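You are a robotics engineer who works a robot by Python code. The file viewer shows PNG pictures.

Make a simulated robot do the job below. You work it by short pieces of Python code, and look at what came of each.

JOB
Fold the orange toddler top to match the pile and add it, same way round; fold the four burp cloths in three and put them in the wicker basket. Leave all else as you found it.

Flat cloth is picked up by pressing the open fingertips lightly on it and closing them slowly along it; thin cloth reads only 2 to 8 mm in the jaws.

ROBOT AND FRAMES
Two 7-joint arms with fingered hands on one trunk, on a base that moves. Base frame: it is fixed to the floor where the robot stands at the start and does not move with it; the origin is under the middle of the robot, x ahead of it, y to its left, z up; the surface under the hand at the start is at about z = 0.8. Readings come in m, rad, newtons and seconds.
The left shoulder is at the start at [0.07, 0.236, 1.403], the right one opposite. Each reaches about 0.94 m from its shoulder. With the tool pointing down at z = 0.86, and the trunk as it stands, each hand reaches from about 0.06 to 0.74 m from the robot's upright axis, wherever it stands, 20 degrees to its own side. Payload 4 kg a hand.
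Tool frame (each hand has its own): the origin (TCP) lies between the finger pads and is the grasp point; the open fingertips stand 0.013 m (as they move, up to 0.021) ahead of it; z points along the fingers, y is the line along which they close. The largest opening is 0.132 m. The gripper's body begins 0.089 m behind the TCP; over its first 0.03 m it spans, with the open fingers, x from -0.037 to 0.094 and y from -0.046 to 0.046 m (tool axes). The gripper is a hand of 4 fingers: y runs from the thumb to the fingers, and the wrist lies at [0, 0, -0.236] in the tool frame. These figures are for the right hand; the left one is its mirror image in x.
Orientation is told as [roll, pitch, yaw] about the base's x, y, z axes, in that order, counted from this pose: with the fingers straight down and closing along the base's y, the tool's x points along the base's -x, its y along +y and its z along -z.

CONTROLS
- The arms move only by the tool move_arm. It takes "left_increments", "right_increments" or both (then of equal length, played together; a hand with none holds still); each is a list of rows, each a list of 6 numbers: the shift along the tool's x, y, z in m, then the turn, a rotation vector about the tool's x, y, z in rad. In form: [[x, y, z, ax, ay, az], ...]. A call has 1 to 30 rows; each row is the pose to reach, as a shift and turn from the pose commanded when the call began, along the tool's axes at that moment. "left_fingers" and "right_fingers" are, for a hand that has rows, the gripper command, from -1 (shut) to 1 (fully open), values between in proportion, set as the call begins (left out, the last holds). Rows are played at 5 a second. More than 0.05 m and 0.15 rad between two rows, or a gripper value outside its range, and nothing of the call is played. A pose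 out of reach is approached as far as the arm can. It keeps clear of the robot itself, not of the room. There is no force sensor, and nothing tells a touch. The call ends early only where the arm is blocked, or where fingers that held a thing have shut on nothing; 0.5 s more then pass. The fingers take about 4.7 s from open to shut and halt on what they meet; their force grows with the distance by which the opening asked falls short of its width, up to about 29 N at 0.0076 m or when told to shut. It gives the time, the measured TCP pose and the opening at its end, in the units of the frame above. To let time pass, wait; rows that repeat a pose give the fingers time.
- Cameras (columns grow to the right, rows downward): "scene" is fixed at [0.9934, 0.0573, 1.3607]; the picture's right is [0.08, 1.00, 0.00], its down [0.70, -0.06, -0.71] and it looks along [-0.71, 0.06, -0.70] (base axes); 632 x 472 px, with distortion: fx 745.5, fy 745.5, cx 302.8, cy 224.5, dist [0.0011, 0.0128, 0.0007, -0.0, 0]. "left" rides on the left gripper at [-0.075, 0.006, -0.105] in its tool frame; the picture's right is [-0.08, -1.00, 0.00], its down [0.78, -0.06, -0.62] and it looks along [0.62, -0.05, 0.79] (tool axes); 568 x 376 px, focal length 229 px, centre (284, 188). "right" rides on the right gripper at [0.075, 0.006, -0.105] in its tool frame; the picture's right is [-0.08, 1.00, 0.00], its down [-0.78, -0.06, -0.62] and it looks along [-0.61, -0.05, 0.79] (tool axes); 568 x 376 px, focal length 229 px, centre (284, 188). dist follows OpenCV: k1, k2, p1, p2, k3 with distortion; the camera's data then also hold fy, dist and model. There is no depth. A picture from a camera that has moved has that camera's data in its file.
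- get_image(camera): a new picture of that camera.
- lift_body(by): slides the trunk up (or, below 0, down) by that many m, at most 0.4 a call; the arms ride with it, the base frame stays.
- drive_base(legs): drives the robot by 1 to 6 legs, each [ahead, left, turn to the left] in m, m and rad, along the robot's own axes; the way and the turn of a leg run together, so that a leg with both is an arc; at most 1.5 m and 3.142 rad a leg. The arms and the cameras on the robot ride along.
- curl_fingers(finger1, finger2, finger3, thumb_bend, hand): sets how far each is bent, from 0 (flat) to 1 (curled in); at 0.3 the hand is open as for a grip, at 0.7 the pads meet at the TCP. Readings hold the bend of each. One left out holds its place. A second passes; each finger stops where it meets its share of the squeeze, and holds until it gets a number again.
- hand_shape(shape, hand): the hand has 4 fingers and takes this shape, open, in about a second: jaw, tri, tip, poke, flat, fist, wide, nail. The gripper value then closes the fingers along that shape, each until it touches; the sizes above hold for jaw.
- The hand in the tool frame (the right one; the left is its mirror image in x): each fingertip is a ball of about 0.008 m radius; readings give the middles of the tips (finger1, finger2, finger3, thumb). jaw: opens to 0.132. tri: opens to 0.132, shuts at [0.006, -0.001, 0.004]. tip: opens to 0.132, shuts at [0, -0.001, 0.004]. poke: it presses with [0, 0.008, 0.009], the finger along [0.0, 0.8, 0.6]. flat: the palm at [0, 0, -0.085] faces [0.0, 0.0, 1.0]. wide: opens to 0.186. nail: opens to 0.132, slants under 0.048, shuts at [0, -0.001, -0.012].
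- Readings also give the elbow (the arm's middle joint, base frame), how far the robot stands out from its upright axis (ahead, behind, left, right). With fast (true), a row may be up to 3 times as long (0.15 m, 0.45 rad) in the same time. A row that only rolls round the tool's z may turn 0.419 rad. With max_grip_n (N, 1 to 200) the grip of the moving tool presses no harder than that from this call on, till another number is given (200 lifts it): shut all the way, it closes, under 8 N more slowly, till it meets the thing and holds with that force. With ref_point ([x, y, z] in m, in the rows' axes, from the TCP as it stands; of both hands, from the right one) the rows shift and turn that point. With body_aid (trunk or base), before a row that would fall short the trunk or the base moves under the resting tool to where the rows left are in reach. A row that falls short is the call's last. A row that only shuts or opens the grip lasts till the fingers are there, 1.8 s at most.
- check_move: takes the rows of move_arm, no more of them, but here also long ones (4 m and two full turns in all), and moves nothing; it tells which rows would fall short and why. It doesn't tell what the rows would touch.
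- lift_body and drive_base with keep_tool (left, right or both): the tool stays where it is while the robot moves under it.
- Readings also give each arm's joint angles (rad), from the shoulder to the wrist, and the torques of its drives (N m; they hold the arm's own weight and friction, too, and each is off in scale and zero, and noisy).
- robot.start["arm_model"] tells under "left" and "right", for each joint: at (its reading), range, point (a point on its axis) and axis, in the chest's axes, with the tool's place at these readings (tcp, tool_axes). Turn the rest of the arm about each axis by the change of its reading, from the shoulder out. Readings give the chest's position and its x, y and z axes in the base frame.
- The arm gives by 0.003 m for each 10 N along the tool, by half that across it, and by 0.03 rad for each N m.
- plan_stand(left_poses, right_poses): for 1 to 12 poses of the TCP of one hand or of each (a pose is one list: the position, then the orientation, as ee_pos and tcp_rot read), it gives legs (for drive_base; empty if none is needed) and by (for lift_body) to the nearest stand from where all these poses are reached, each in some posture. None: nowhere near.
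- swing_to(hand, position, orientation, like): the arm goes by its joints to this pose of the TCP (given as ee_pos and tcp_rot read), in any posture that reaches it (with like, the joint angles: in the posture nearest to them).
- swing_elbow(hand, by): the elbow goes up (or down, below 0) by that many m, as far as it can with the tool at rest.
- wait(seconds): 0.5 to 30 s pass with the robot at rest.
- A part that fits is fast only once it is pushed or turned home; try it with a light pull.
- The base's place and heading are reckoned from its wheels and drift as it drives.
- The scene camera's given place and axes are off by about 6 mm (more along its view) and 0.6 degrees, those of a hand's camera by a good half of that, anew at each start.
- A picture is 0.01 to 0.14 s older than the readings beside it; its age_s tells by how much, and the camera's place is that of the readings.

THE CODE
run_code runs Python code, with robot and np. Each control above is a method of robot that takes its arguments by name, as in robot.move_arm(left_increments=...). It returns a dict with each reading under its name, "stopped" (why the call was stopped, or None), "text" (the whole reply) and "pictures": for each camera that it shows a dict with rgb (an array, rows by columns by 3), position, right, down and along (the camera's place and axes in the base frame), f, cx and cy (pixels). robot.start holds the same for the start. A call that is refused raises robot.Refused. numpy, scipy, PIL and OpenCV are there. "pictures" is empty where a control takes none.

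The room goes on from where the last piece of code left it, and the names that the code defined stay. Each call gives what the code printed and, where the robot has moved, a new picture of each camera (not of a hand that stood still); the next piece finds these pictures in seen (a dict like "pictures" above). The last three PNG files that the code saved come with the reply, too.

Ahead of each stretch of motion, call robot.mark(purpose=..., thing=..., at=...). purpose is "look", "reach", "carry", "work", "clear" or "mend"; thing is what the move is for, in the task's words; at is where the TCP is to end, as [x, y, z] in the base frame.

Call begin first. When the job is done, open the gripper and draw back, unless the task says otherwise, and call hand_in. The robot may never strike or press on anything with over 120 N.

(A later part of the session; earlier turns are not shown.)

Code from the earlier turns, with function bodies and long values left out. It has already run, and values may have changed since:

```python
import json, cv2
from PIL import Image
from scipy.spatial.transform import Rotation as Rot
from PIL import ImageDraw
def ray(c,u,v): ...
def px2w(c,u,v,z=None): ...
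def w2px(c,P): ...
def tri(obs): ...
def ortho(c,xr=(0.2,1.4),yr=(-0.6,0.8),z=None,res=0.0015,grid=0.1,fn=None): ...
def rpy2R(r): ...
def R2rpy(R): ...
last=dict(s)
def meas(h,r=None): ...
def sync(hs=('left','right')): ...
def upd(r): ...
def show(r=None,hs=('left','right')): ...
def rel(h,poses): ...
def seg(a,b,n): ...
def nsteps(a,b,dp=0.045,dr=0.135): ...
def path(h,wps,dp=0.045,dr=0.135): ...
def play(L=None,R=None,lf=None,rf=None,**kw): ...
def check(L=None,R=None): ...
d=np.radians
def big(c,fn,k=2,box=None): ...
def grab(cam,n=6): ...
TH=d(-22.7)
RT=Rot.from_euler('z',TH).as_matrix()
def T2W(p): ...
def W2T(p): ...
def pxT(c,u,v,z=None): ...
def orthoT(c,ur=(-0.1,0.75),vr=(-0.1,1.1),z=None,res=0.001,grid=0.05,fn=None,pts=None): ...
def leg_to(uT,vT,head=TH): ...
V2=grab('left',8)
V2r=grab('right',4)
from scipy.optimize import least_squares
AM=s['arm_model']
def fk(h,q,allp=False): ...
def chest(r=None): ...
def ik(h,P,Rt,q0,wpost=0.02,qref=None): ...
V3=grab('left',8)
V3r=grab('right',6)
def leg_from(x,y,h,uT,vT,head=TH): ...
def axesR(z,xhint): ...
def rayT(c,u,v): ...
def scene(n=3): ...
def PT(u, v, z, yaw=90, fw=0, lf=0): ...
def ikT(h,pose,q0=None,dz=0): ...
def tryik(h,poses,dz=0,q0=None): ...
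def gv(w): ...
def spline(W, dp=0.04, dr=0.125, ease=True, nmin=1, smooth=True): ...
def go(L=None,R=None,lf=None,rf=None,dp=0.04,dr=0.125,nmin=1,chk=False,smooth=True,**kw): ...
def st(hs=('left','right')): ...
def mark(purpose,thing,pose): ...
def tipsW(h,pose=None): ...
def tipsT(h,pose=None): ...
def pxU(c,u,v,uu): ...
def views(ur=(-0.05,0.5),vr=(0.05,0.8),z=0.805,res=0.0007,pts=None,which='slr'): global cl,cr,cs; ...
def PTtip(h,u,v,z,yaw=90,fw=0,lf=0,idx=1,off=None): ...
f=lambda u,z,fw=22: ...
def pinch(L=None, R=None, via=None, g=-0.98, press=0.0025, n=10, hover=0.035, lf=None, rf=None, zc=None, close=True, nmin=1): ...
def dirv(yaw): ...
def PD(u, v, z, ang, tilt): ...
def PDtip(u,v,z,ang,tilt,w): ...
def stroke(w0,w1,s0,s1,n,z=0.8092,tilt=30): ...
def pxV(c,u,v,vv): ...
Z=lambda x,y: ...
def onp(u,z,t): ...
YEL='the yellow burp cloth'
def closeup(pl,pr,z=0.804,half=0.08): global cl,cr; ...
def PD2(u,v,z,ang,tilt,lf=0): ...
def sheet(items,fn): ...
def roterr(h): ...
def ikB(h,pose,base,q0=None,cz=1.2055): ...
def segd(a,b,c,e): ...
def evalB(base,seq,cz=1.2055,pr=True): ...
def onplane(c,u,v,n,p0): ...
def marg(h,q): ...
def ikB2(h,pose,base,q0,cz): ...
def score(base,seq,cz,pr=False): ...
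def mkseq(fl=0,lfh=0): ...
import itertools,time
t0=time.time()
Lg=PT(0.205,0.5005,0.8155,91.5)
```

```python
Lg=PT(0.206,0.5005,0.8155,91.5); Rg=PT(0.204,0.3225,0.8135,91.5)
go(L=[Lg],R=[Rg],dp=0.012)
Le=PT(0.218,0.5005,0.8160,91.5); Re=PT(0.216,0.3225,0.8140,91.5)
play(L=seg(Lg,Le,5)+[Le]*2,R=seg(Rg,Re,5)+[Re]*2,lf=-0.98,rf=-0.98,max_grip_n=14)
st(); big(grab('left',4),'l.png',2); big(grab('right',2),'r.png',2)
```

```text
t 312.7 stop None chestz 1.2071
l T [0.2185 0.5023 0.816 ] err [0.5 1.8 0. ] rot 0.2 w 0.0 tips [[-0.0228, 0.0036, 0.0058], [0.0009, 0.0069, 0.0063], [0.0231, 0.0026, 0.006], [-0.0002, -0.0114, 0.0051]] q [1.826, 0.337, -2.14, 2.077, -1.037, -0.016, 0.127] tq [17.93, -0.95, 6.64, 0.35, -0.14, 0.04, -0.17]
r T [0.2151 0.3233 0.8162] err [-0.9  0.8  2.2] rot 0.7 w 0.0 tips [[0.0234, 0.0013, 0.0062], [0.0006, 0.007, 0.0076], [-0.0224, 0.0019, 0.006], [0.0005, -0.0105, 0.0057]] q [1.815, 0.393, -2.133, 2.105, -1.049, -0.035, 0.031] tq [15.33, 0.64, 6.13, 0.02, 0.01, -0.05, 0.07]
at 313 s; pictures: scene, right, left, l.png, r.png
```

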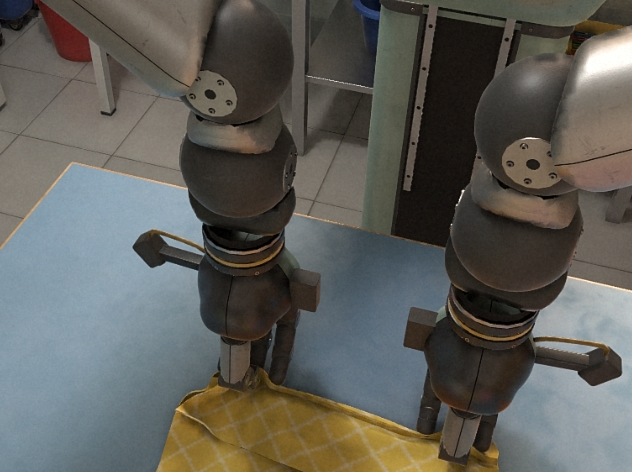

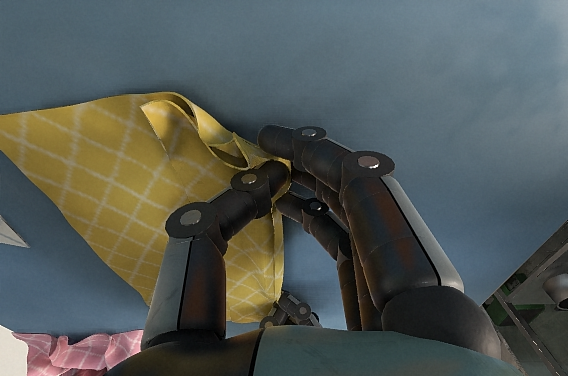

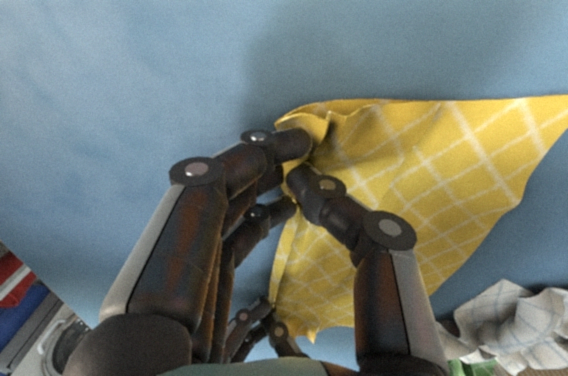

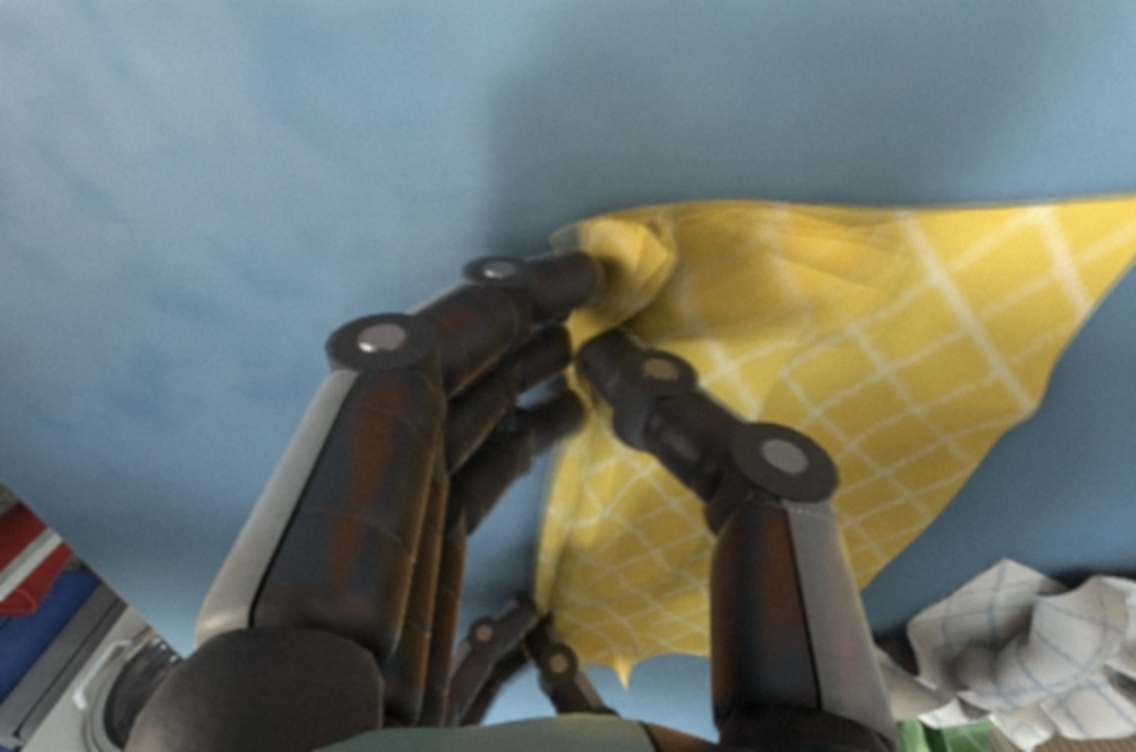

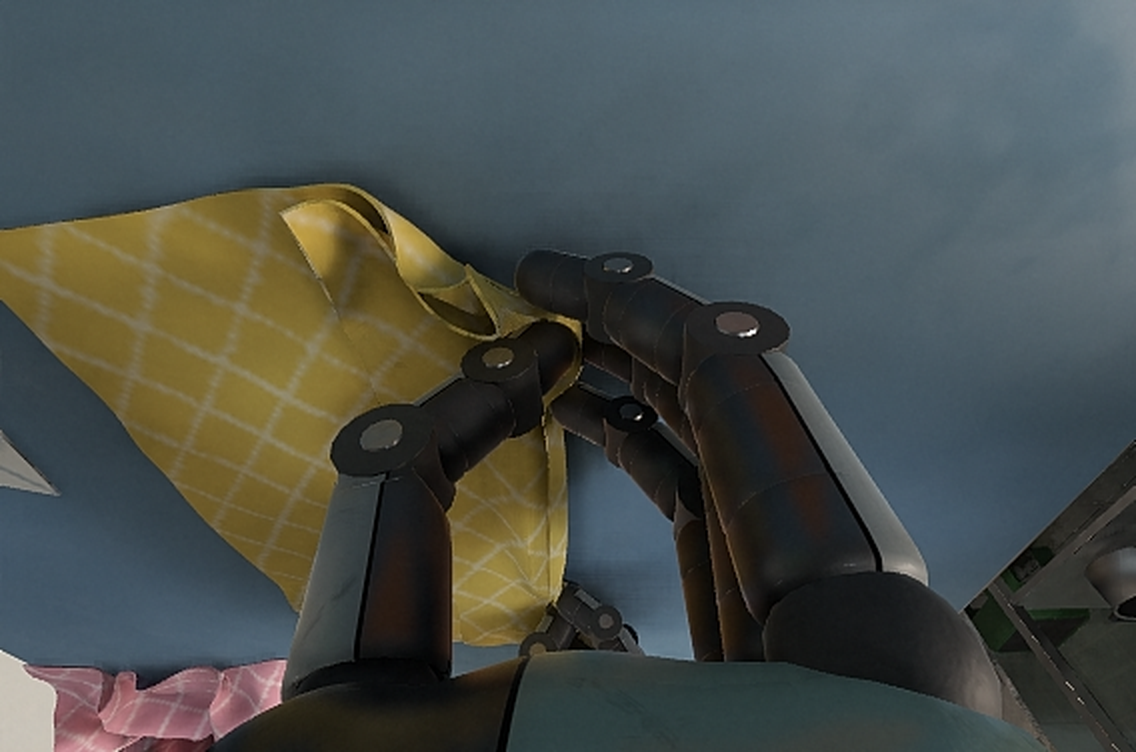

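```python
Lw=[PT(0.235,0.502,0.87,91.5),PT(0.27,0.502,1.0,91.5),PT(0.27,0.502,1.04,91.5)]
Rw=[PT(0.233,0.321,0.87,91.5),PT(0.266,0.321,1.0,91.5),PT(0.266,0.321,1.04,91.5)]
mark('carry',YEL,Lw[-1])
go(L=Lw,R=Rw,dp=0.03)
st(); big(grab('left',4),'l.png',2); big(grab('right',2),'r.png',2); big(scene(2),'s.png',1.6)
```

```text
t 315.6 stop None chestz 1.2068
l T [0.2705 0.5031 1.0384] err [ 0.5  1.1 -1.6] rot 0.3 w 0.0 tips [[-0.0222, -0.0041, 0.002], [-0.0001, 0.0079, 0.0067], [0.0227, -0.0023, 0.0043], [0.0003, -0.0078, 0.004]] q [2.265, 0.4, -1.969, 1.974, -1.218, 0.538, -0.002] tq [18.74, -0.77, 7.09, -4.81, -1.57, 0.06, -0.16]
r T [0.2651 0.3219 1.041 ] err [-0.9  0.9  1. ] rot 0.8 w 0.0 tips [[0.0225, -0.0067, 0.0018], [-0.0002, 0.008, 0.0074], [-0.0225, -0.0027, 0.0039], [-0.0004, -0.0086, 0.0028]] q [2.293, 0.445, -1.99, 2.012, -1.204, 0.545, -0.077] tq [15.98, 1.51, 5.31, -3.23, -1.2, 0.09, 0.07]
at 317 s; pictures: scene, right, left, l.png, r.png, s.png
```

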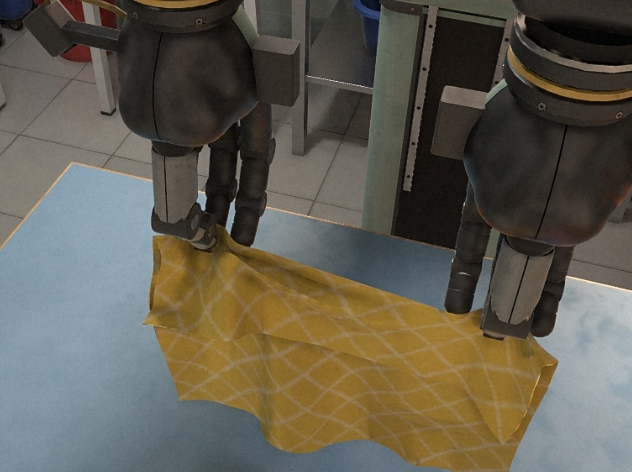

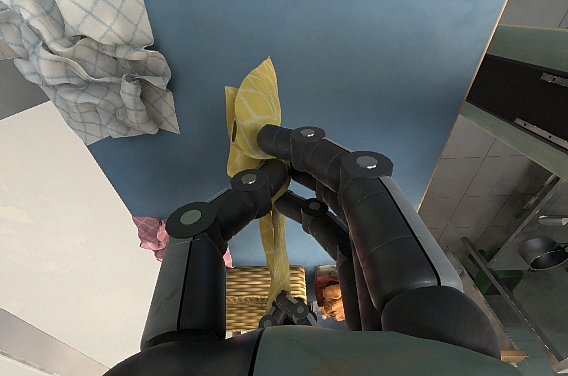

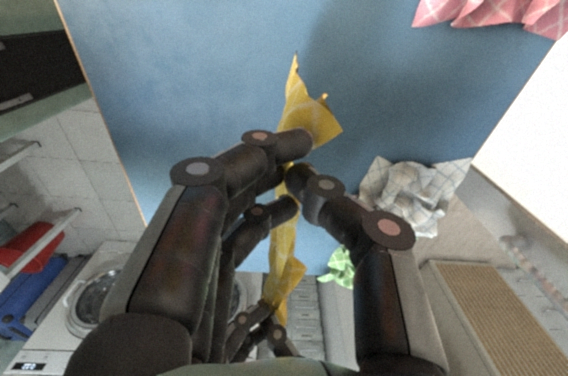

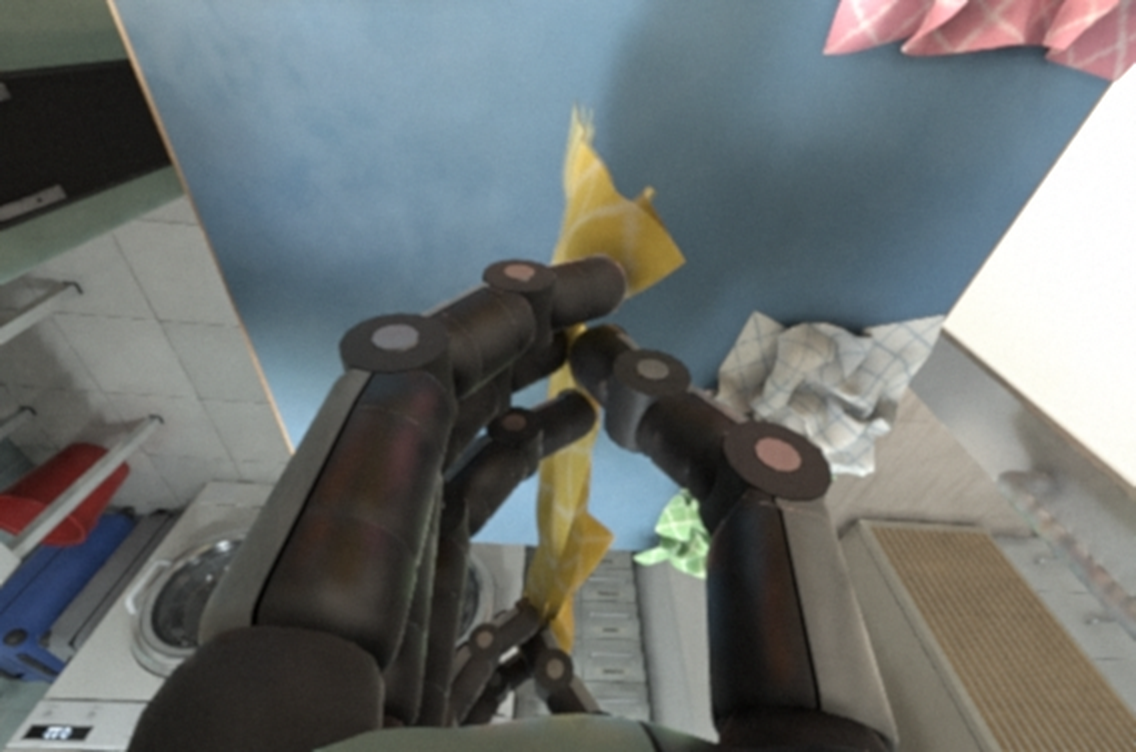

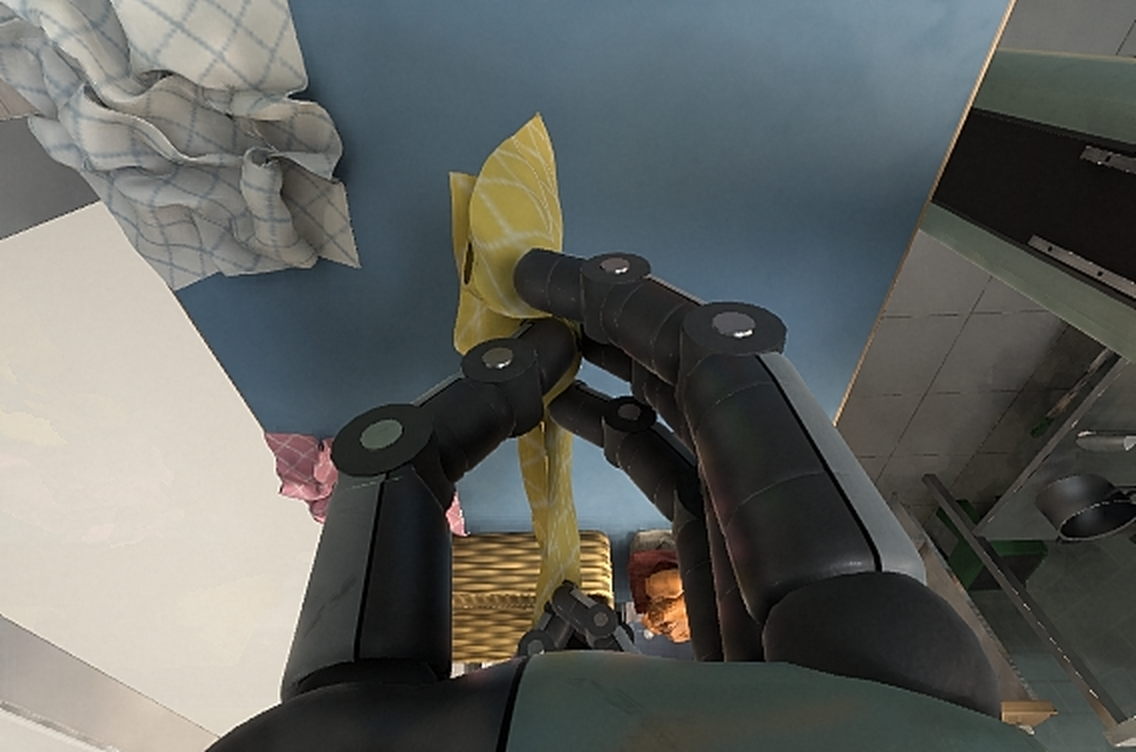

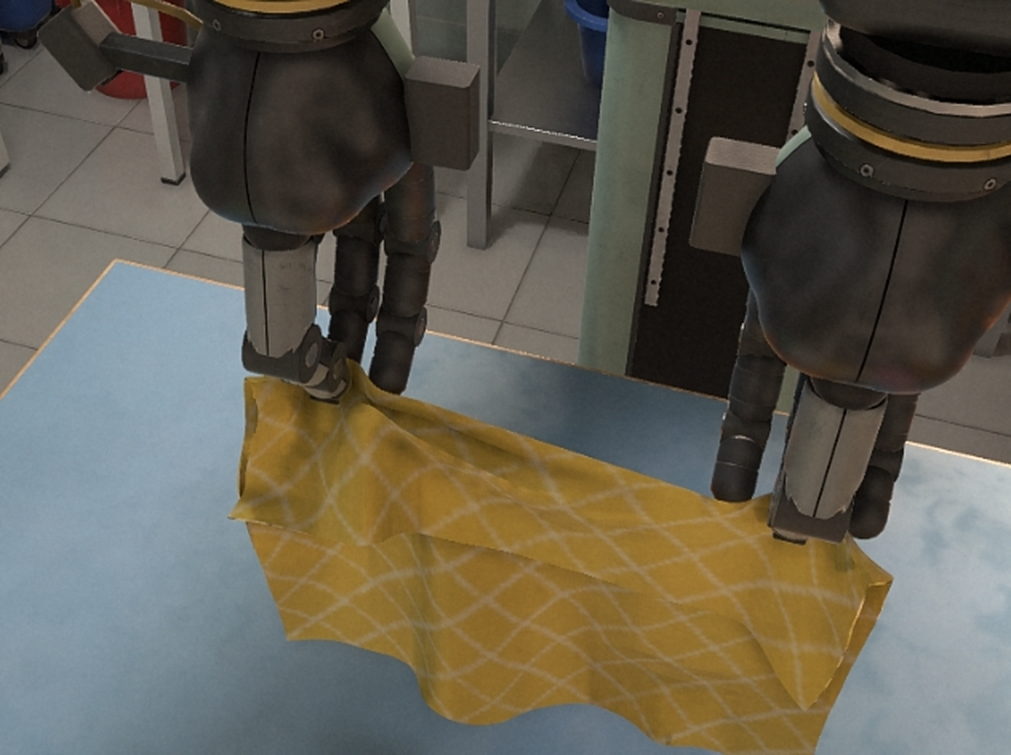

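```python
cs=scene(3)
def orthoU(c,u0,vr,zr,res=0.0005,fn='a.png',grid=0.02):
    zs=np.arange(zr[1],zr[0],-res); vs=np.arange(vr[0],vr[1],res)
    Z,V=np.meshgrid(zs,vs,indexing='ij')
    uv=w2px(c,T2W(np.stack([np.full_like(Z,u0),V,Z],-1))).astype(np.float32)
    I=Image.fromarray(cv2.remap(c['rgb'],uv[...,0],uv[...,1],cv2.INTER_CUBIC)); D=ImageDraw.Draw(I,'RGBA')
    for z in np.arange(np.ceil(zr[0]/grid)*grid,zr[1],grid):
        r=(zr[1]-z)/res; D.line([(0,r),(I.width,r)],fill=(255,255,255,60)); D.text((2,r),f'{z:.2f}',fill=(255,255,0))
    for v in np.arange(np.ceil(vr[0]/grid)*grid,vr[1],grid):
        r=(v-vr[0])/res; D.line([(r,0),(r,I.height)],fill=(255,255,255,60)); D.text((r,2),f'{v:.2f}',fill=(255,255,0))
    I.save(fn)
orthoU(cs,0.27,(0.22,0.6),(0.82,1.08))
print(last['left_bend'],last['right_bend'])
```

```text
[0.75, 0.69, 0.74, 0.7] [0.76, 0.69, 0.74, 0.7]
at 317 s; pictures: a.png
```

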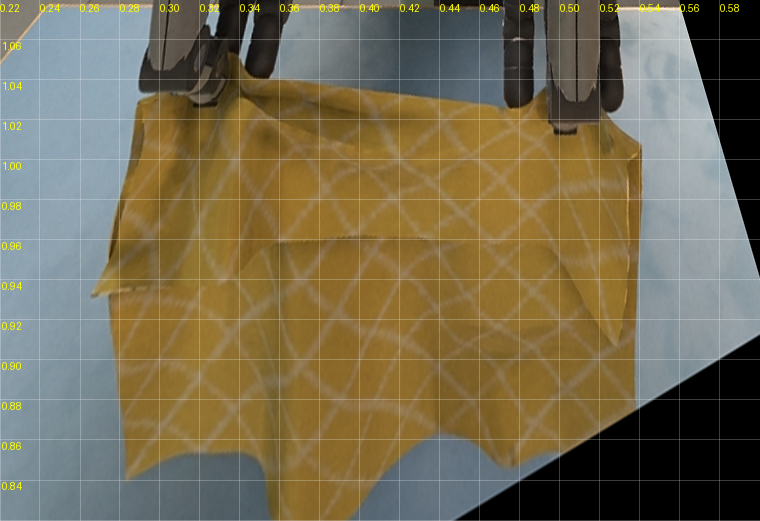

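```python
for h in ('right','left'):
    r=upd(robot.curl_fingers(finger1=0.68,finger3=0.68,hand=h)); print(r['stopped'],last[h+'_bend'],last[h+'_fingertips'])
    t=np.array(last[h+'_fingertips'])
    if np.linalg.norm(t[1]-t[3])>0.0195: break
cs=scene(3); orthoU(cs,0.27,(0.22,0.6),(0.82,1.08)); big(grab('right',2),'r.png',2)
```

```text
None [0.7, 0.69, 0.68, 0.7] [[0.0228, 0.007, 0.0048], [-0.0002, 0.0091, 0.0083], [-0.0235, 0.0095, 0.0047], [-0.0009, -0.0071, 0.0027]]
None [0.69, 0.68, 0.69, 0.7] [[-0.0237, 0.0088, 0.0054], [0.0003, 0.0097, 0.0077], [0.0236, 0.0099, 0.0052], [-0.0003, -0.0069, 0.0031]]
at 320 s; pictures: scene, right, left, a.png, r.png
```

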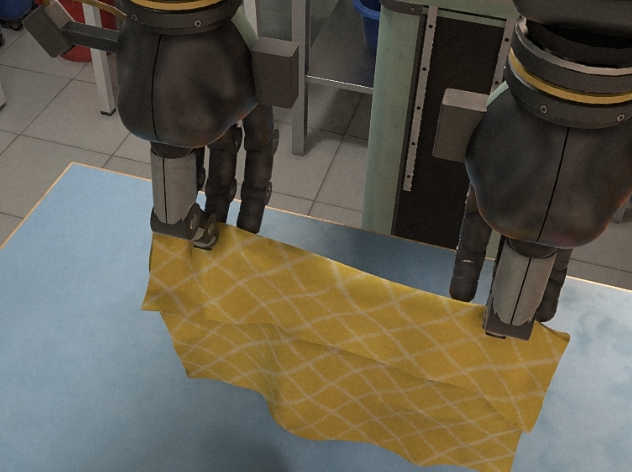

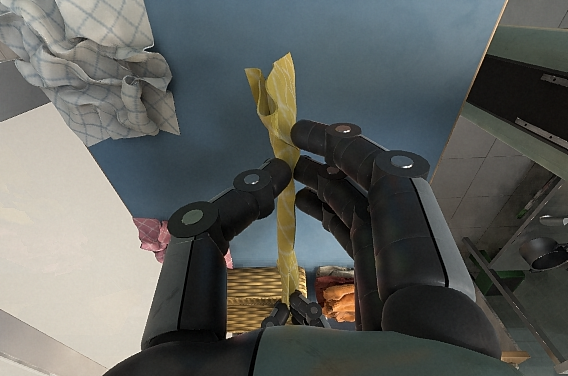

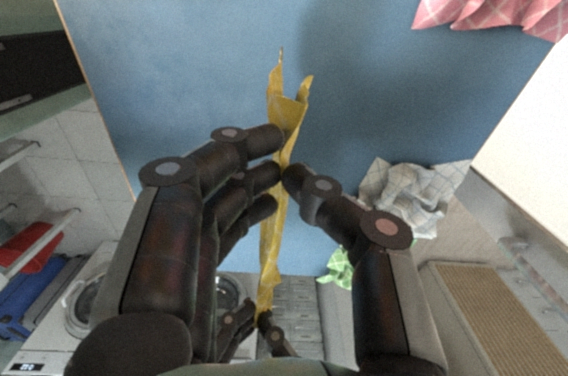

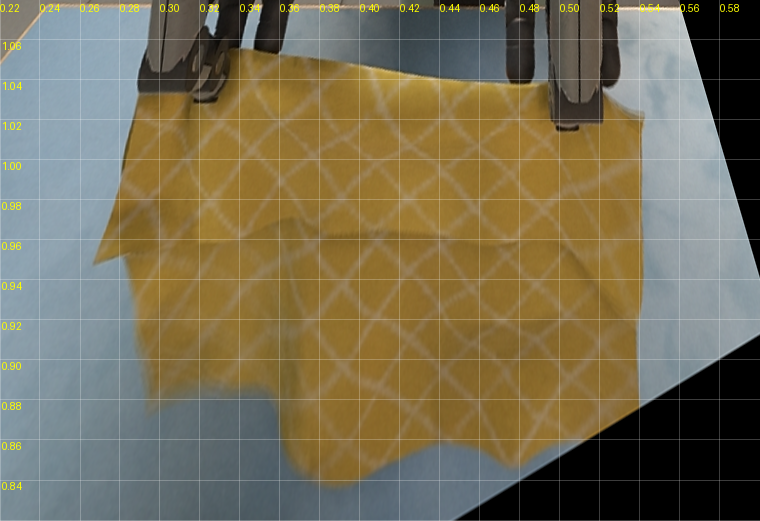

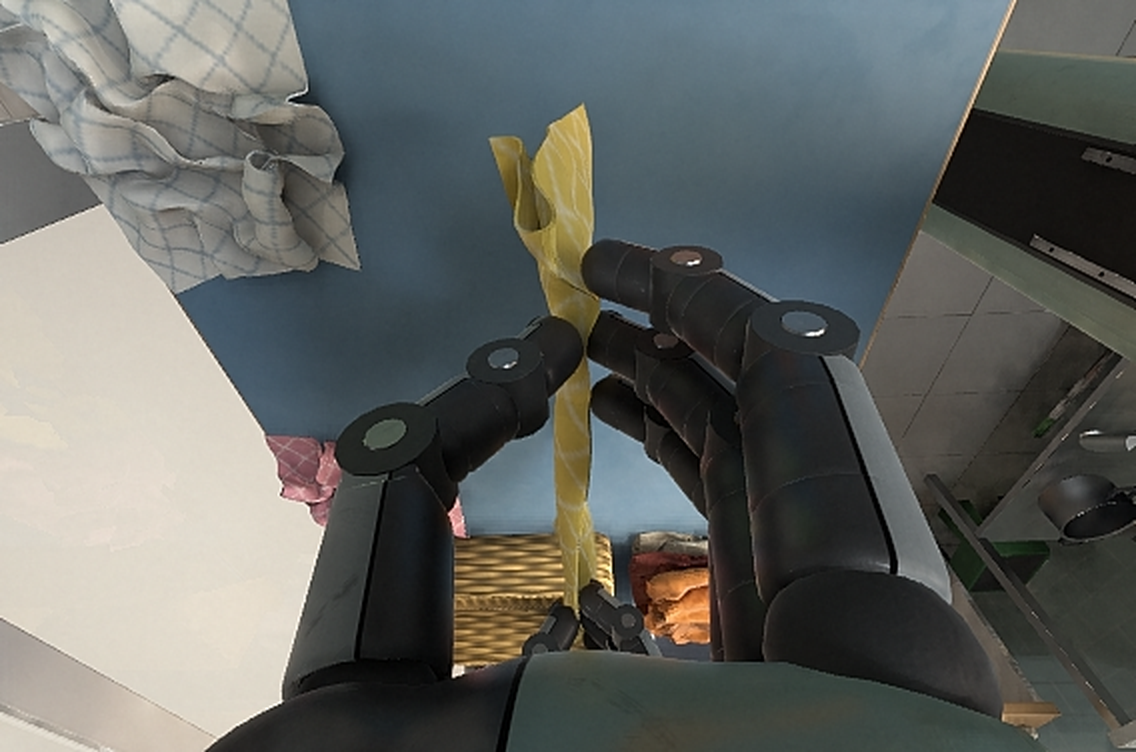

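```python
def pair(u,v,z,yaw,sp=0.181,lean=0,fl=0,fr=0,dzl=0):
    # both hands on one edge: centre (u,v,z); lean: fingertips toward the thumb side; fl/fr: fingertips lean toward the right hand's end
    e=np.array([np.cos(d(yaw)),np.sin(d(yaw))])  # from right to left hand
    out=[]
    for s,f in((1,fl),(-1,fr)):
        p,R=PD(u+s*e[0]*sp/2,v+s*e[1]*sp/2,z+(dzl if s>0 else 0),yaw-90,lean)
        ax=RT@np.array([np.cos(d(yaw-90)),np.sin(d(yaw-90)),0])
        out.append((p,Rot.from_rotvec(-ax*d(f)).as_matrix()@R))
    return out
a=pair(0.412,0.9,1.0,180,lean=10,fl=8,fr=6); print([np.round(x[1][:,2]@RT,2) for x in a],[np.round(W2T(x[0]),3) for x in a])
B1=(-0.15,0.63,30)
seq=[pair(0.37,0.72,1.07,165,lean=5,fl=4,fr=3),pair(0.40,0.80,1.09,176,lean=12,fl=8,fr=6),pair(0.412,0.92,1.07,180,lean=15,fl=8,fr=6),pair(0.412,0.935,0.99,180,lean=15,fl=8,fr=6),pair(0.412,0.83,0.90,180,lean=5,fl=8,fr=6),pair(0.412,0.91,0.83,180,lean=10,fl=6,fr=5)]
for cz in (1.2068,1.245): print(score(B1,seq,cz,True))
def relpair(u,v,yaw,B,B0):
    dx,dy=u-B[0],v-B[1]; a=d(B0[2]-B[2]); return B0[0]+dx*np.cos(a)-dy*np.sin(a),B0[1]+dx*np.sin(a)+dy*np.cos(a),yaw+B0[2]-B[2]
def baseT():
    x,y,h=last['robot x, y, heading']; p=W2T(np.array([x,y,0])); return (p[0],p[1],np.degrees(h-TH))
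print(baseT(),relpair(0.37,0.72,165,B1,baseT()))
```

```text
[array([ 0.14,  0.17, -0.98]), array([ 0.1 ,  0.17, -0.98])] [array([0.322, 0.9  , 1.   ]), array([0.502, 0.9  , 1.   ])]
  L [ 2.35 -0.13 -1.86  1.66 -1.13  0.63  1.05] el [0.05 0.93 1.44]  R [ 2.4   0.61 -2.29  1.75 -1.2   0.55 -1.33] el [0.31 0.41 1.41] d 0.172
  L [ 2.44 -0.13 -1.99  1.63 -1.13  0.62  1.14] el [0.03 0.92 1.46]  R [ 2.3   0.46 -2.22  1.51 -1.1   0.55 -1.51] el [0.31 0.47 1.41] d 0.17
  L [ 2.39 -0.02 -2.16  1.64 -1.12  0.54  1.04] el [0.02 0.96 1.45]  R [ 2.13  0.15 -2.22  1.1  -1.    0.65 -1.56] el [0.31 0.59 1.37] d 0.151
  L [ 2.21  0.02 -2.17  1.67 -1.12  0.34  1.06] el [0.05 0.99 1.4 ]  R [ 1.99  0.14 -2.22  1.1  -0.92  0.53 -1.53] el [0.32 0.6  1.33] d 0.155
  L [ 1.93 -0.04 -2.01  1.64 -1.12  0.17  1.15] el [0.1  1.   1.32]  R [ 1.9   0.3  -2.22  1.3  -1.03  0.34 -1.58] el [0.35 0.55 1.3 ] d 0.166
  L [ 1.8   0.01 -2.13  1.54 -1.12  0.06  1.  ] el [0.1  1.02 1.27]  R [ 1.7   0.12 -2.22  1.   -0.9   0.37 -1.61] el [0.34 0.62 1.23] d 0.148
(np.float64(0.27), np.float64(0.27), np.float64(0.148), np.float64(0.0))
  L [ 2.26 -0.14 -1.87  1.69 -1.13  0.53  1.07] el [0.06 0.93 1.46]  R [ 2.32  0.64 -2.27  1.78 -1.18  0.46 -1.31] el [0.32 0.41 1.43] d 0.175
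  L [ 2.35 -0.14 -1.98  1.66 -1.13  0.52  1.18] el [0.05 0.93 1.48]  R [ 2.24  0.48 -2.22  1.55 -1.06  0.48 -1.48] el [0.33 0.47 1.43] d 0.174
  L [ 2.31 -0.01 -2.15  1.66 -1.12  0.45  1.07] el [0.04 0.97 1.47]  R [ 2.07  0.17 -2.22  1.14 -0.96  0.58 -1.53] el [0.32 0.58 1.4 ] d 0.156
  L [ 2.13  0.01 -2.17  1.67 -1.12  0.26  1.07] el [0.07 1.   1.41]  R [ 1.93  0.15 -2.22  1.11 -0.89  0.48 -1.52] el [0.33 0.6  1.35] d 0.157
  L [ 1.84 -0.05 -2.02  1.6  -1.12  0.09  1.13] el [0.11 1.   1.32]  R [ 1.83  0.3  -2.22  1.28 -0.99  0.29 -1.59] el [0.36 0.56 1.31] d 0.165
  L [ 1.7   0.01 -2.12  1.48 -1.12 -0.01  0.96] el [0.11 1.02 1.27]  R [ 1.62  0.1  -2.22  0.93 -0.87  0.34 -1.63] el [0.34 0.63 1.24] d 0.145
(np.float64(0.26), np.float64(0.29), np.float64(0.145), np.float64(0.0))
(np.float64(-0.18961047384433427), np.float64(0.4198506022486178), np.float64(-0.21831180523293023)) (np.float64(0.3050254549757655), np.float64(0.23590686650239234), np.float64(134.78168819476707))
at 320 s; pictures: none, as the robot has not moved
```

```python
def gop(ps,**kw): return go(L=[p[0] for p in ps],R=[p[1] for p in ps],**kw)
u1,v1,y1=relpair(0.37,0.70,165,B1,baseT())
ps=[pair(0.268+(u1-0.268)*t,0.4115+(v1-0.4115)*t,1.04+0.03*t,90.3+(y1-90.3)*t,lean=5*t,fl=4*t,fr=3*t) for t in (0.25,0.5,0.75,1)]
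gop(ps,chk=True)
mark('carry',YEL,pair(0.412,0.91,0.83,180)[0])
r=gop(ps,dp=0.035,dr=0.11); st()
if not r['stopped']:
    r=upd(robot.drive_base(legs=[leg_to(B1[0],B1[1],TH+d(B1[2]))])); sync(); print(r['stopped'],baseT()); st()
    big(grab('left',3),'l.png',2); big(grab('right',2),'r.png',2)
```

```text
8 rows every row is in reach
t 323.4 stop None chestz 1.205
l T [0.2319 0.2844 1.0679] err [ 0.7  1.6 -2.1] rot 0.2 w 0.0134 tips [[-0.0234, 0.0112, 0.0047], [0.0003, 0.0097, 0.0077], [0.0236, 0.0104, 0.0042], [-0.0005, -0.0058, 0.0031]] q [2.33, -0.168, -1.805, 1.632, -1.185, 0.614, 1.058] tq [16.21, 6.22, 7.18, -6.7, -0.02, 0.01, -0.23]
r T [0.3587 0.1531 1.0688] err [ 0.  -1.3 -1.2] rot 0.4 w 0.0139 tips [[0.0229, 0.0106, 0.0054], [-0.0002, 0.0091, 0.0083], [-0.0232, 0.011, 0.0049], [-0.001, -0.0061, 0.0027]] q [2.456, 0.667, -2.325, 1.798, -1.201, 0.538, -1.353] tq [16.32, -4.2, 7.77, -3.98, 0.12, -0.17, 0.13]
None (np.float64(-0.15335615102920894), np.float64(0.634032286986638), np.float64(30.83600069085769))
t 326.0 stop None chestz 1.205
l T [0.2805 0.7331 1.0677] err [0. 0. 0.] rot 0.0 w 0.0133 tips [[-0.0234, 0.0112, 0.0047], [0.0003, 0.0097, 0.0077], [0.0236, 0.0104, 0.0042], [0.0006, -0.0051, 0.0041]] q [2.33, -0.168, -1.805, 1.63, -1.185, 0.614, 1.058] tq [16.58, 6.05, 7.61, -6.58, -0.21, 0.05, -0.18]
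r T [0.4565 0.686  1.0694] err [0. 0. 0.] rot 0.0 w 0.0136 tips [[0.0229, 0.0106, 0.0054], [-0.0002, 0.0091, 0.0083], [-0.0232, 0.011, 0.0049], [-0.001, -0.0061, 0.0027]] q [2.456, 0.667, -2.325, 1.796, -1.203, 0.543, -1.354] tq [16.44, -4.4, 7.05, -3.81, 0.08, -0.2, 0.01]
at 327 s; pictures: scene, right, left, l.png, r.png
```

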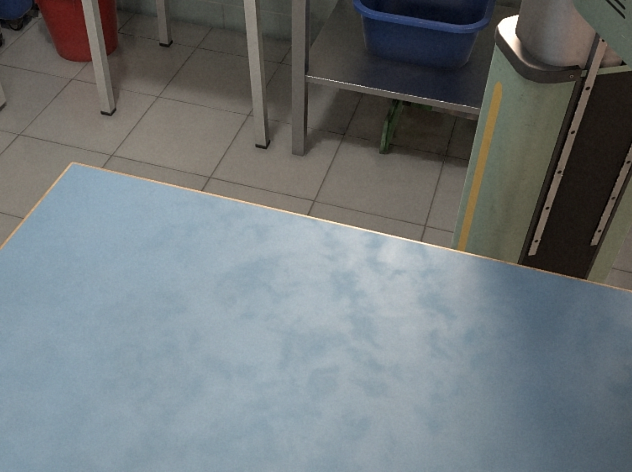

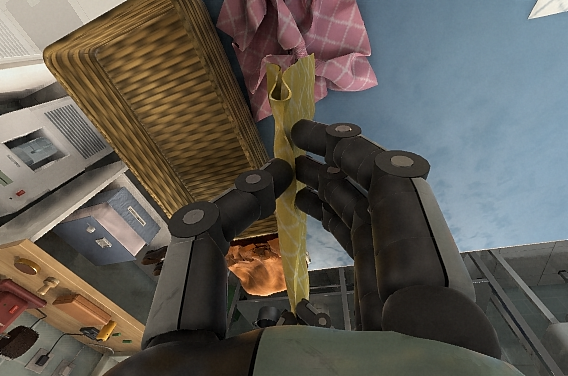

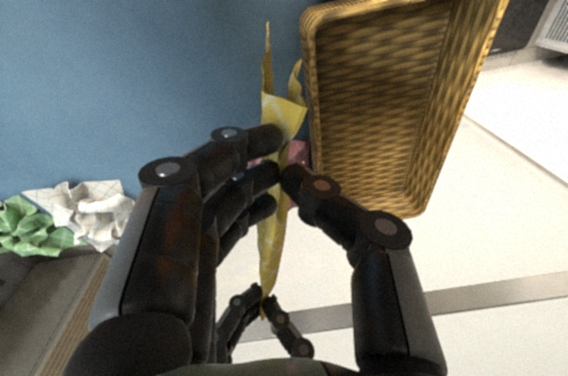

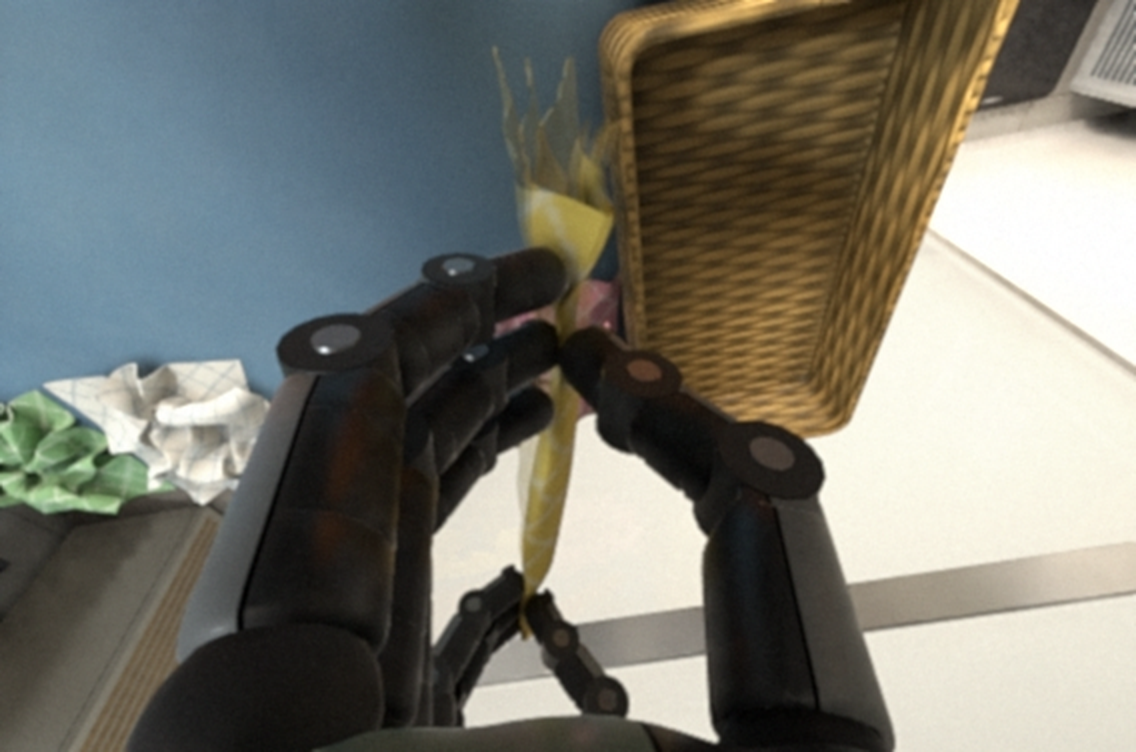

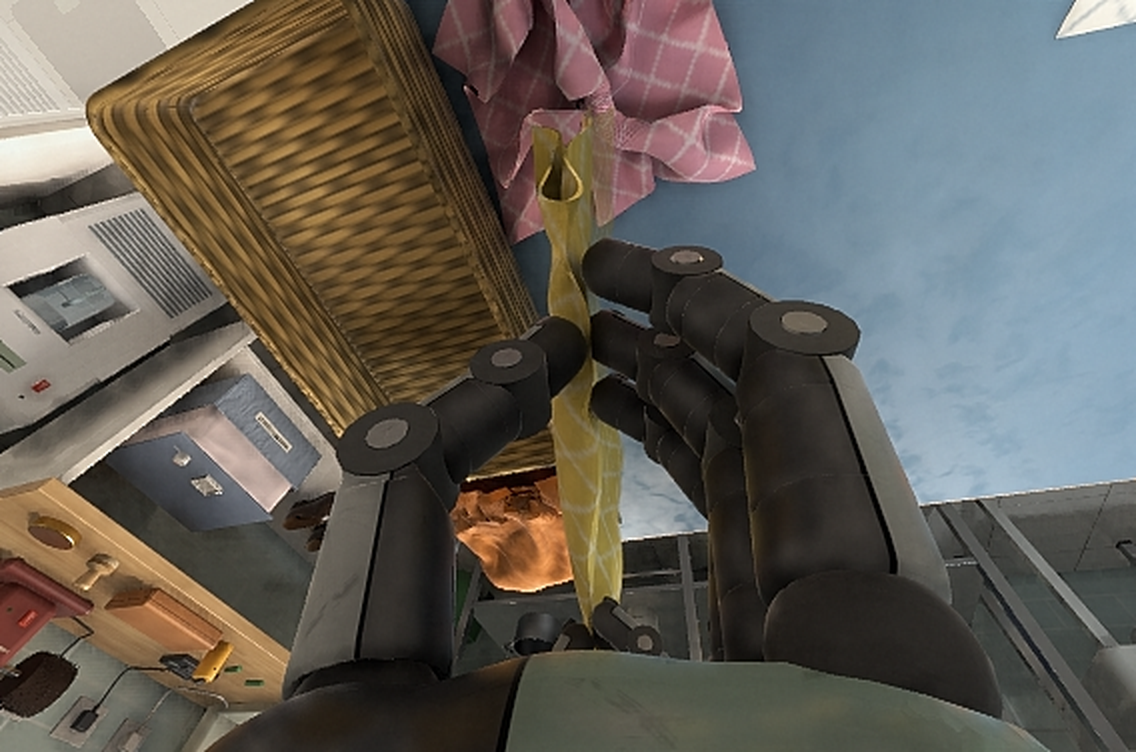

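```python
cl=grab('left',6); cr=grab('right',3)
for a,b in [((846,426),(92,105)),((806,382),(192,108))]:
    P,e=tri([(cl,a[0]/2,a[1]/2),(cr,b[0]/2,b[1]/2)]); print(np.round(W2T(P),3),e)
def two(A,B,fn):
    I=Image.new('RGB',(A.width+B.width+10,max(A.height,B.height))); I.paste(A,(0,0)); I.paste(B,(A.width+10,0)); I.save(fn)
for z,fn in((0.893,'a.png'),(0.812,'b.png')):
    two(orthoT(cl,(0.18,0.66),(0.70,1.02),z,0.0006,grid=0.02),orthoT(cr,(0.18,0.66),(0.70,1.02),z,0.0006,grid=0.02),fn)
```

```text
[0.597 0.982 0.877] [array([-2.6, -1.4]), array([-5.3,  0.8])]
[0.584 0.966 0.82 ] [array([-2.1, -0.9]), array([-3.6,  0.5])]
at 330 s; pictures: a.png, b.png
```

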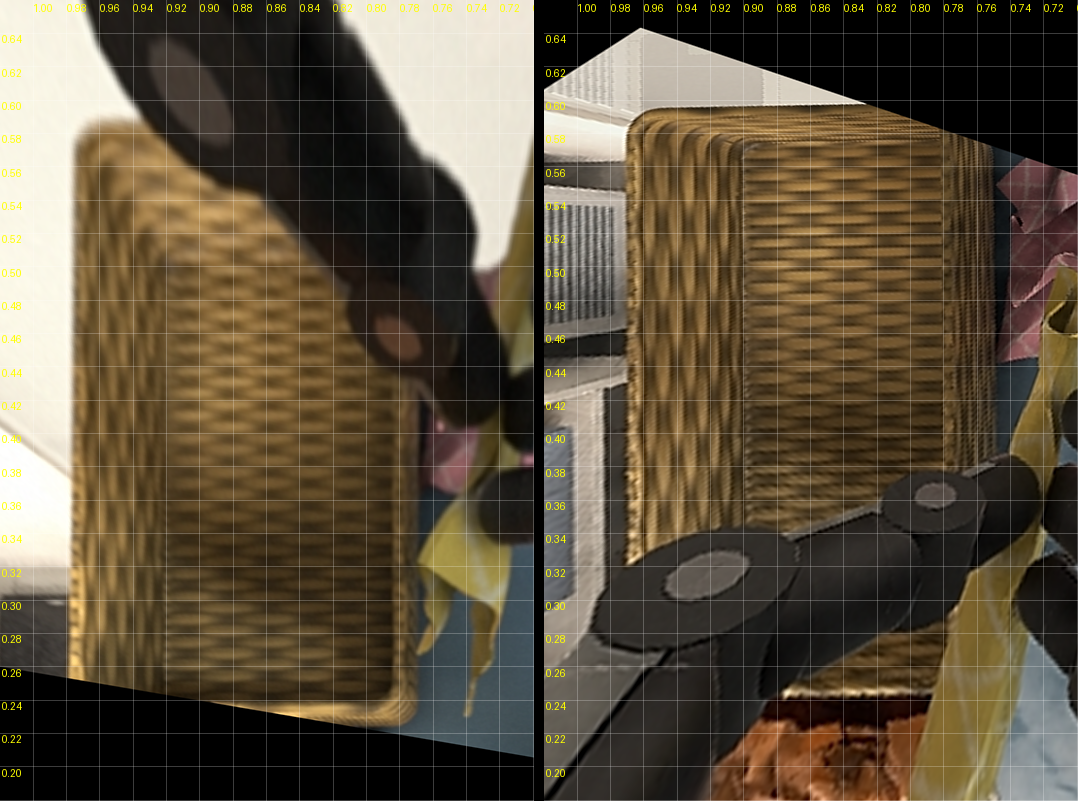

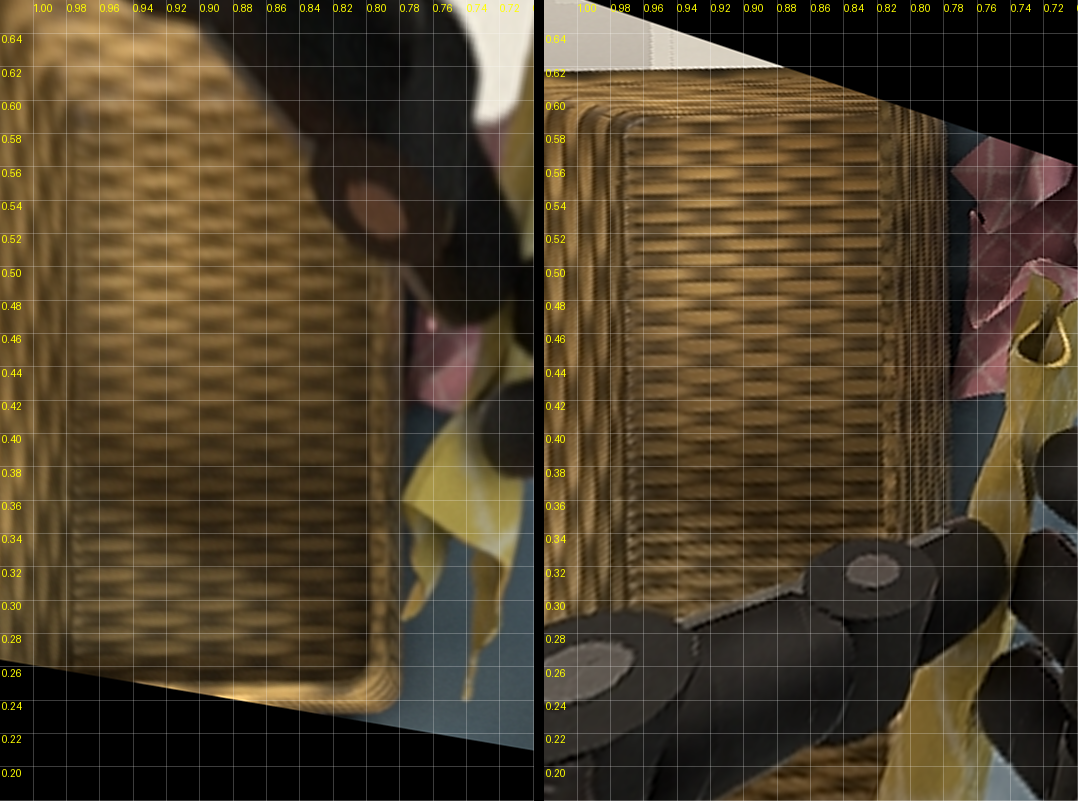

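```python
cr0,cl0=cr,cl
ps=[pair(0.385,0.75,1.095,170,lean=8,fl=5,fr=4),pair(0.402,0.82,1.095,177,lean=12,fl=7,fr=6),pair(0.413,0.90,1.06,180,lean=14,fl=7,fr=6),pair(0.413,0.925,1.02,180,lean=14,fl=7,fr=6)]
gop(ps,chk=True)
r=gop(ps,dp=0.025,dr=0.1); st()
time.sleep(1.5)
cl=grab('left',4); cr=grab('right',2); big(cl,'l.png',2); big(cr,'r.png',2)
```

```text
8 rows every row is in reach
t 333.3 stop None chestz 1.2043
l T [0.3221 0.925  1.0204] err [-0.4  0.   0.4] rot 0.2 w 0.0132 tips [[-0.0234, 0.0112, 0.0047], [-0.0003, 0.0109, 0.0077], [0.0236, 0.0104, 0.0042], [0.0006, -0.0051, 0.0041]] q [2.278, -0.016, -2.128, 1.634, -1.141, 0.44, 1.037] tq [21.27, 3.39, 6.78, -6.03, -0.35, -0.01, -0.2]
r T [0.5037 0.9256 1.0199] err [ 0.2  0.6 -0.1] rot 0.2 w 0.0134 tips [[0.0229, 0.0106, 0.0054], [0.0007, 0.0092, 0.0081], [-0.0232, 0.011, 0.0049], [-0.001, -0.0061, 0.0027]] q [2.066, 0.185, -2.21, 1.145, -0.983, 0.567, -1.545] tq [22.84, 1.7, 6.36, -4.72, 0.52, -0.3, 0.09]
at 335 s; pictures: scene, right, left, l.png, r.png
```

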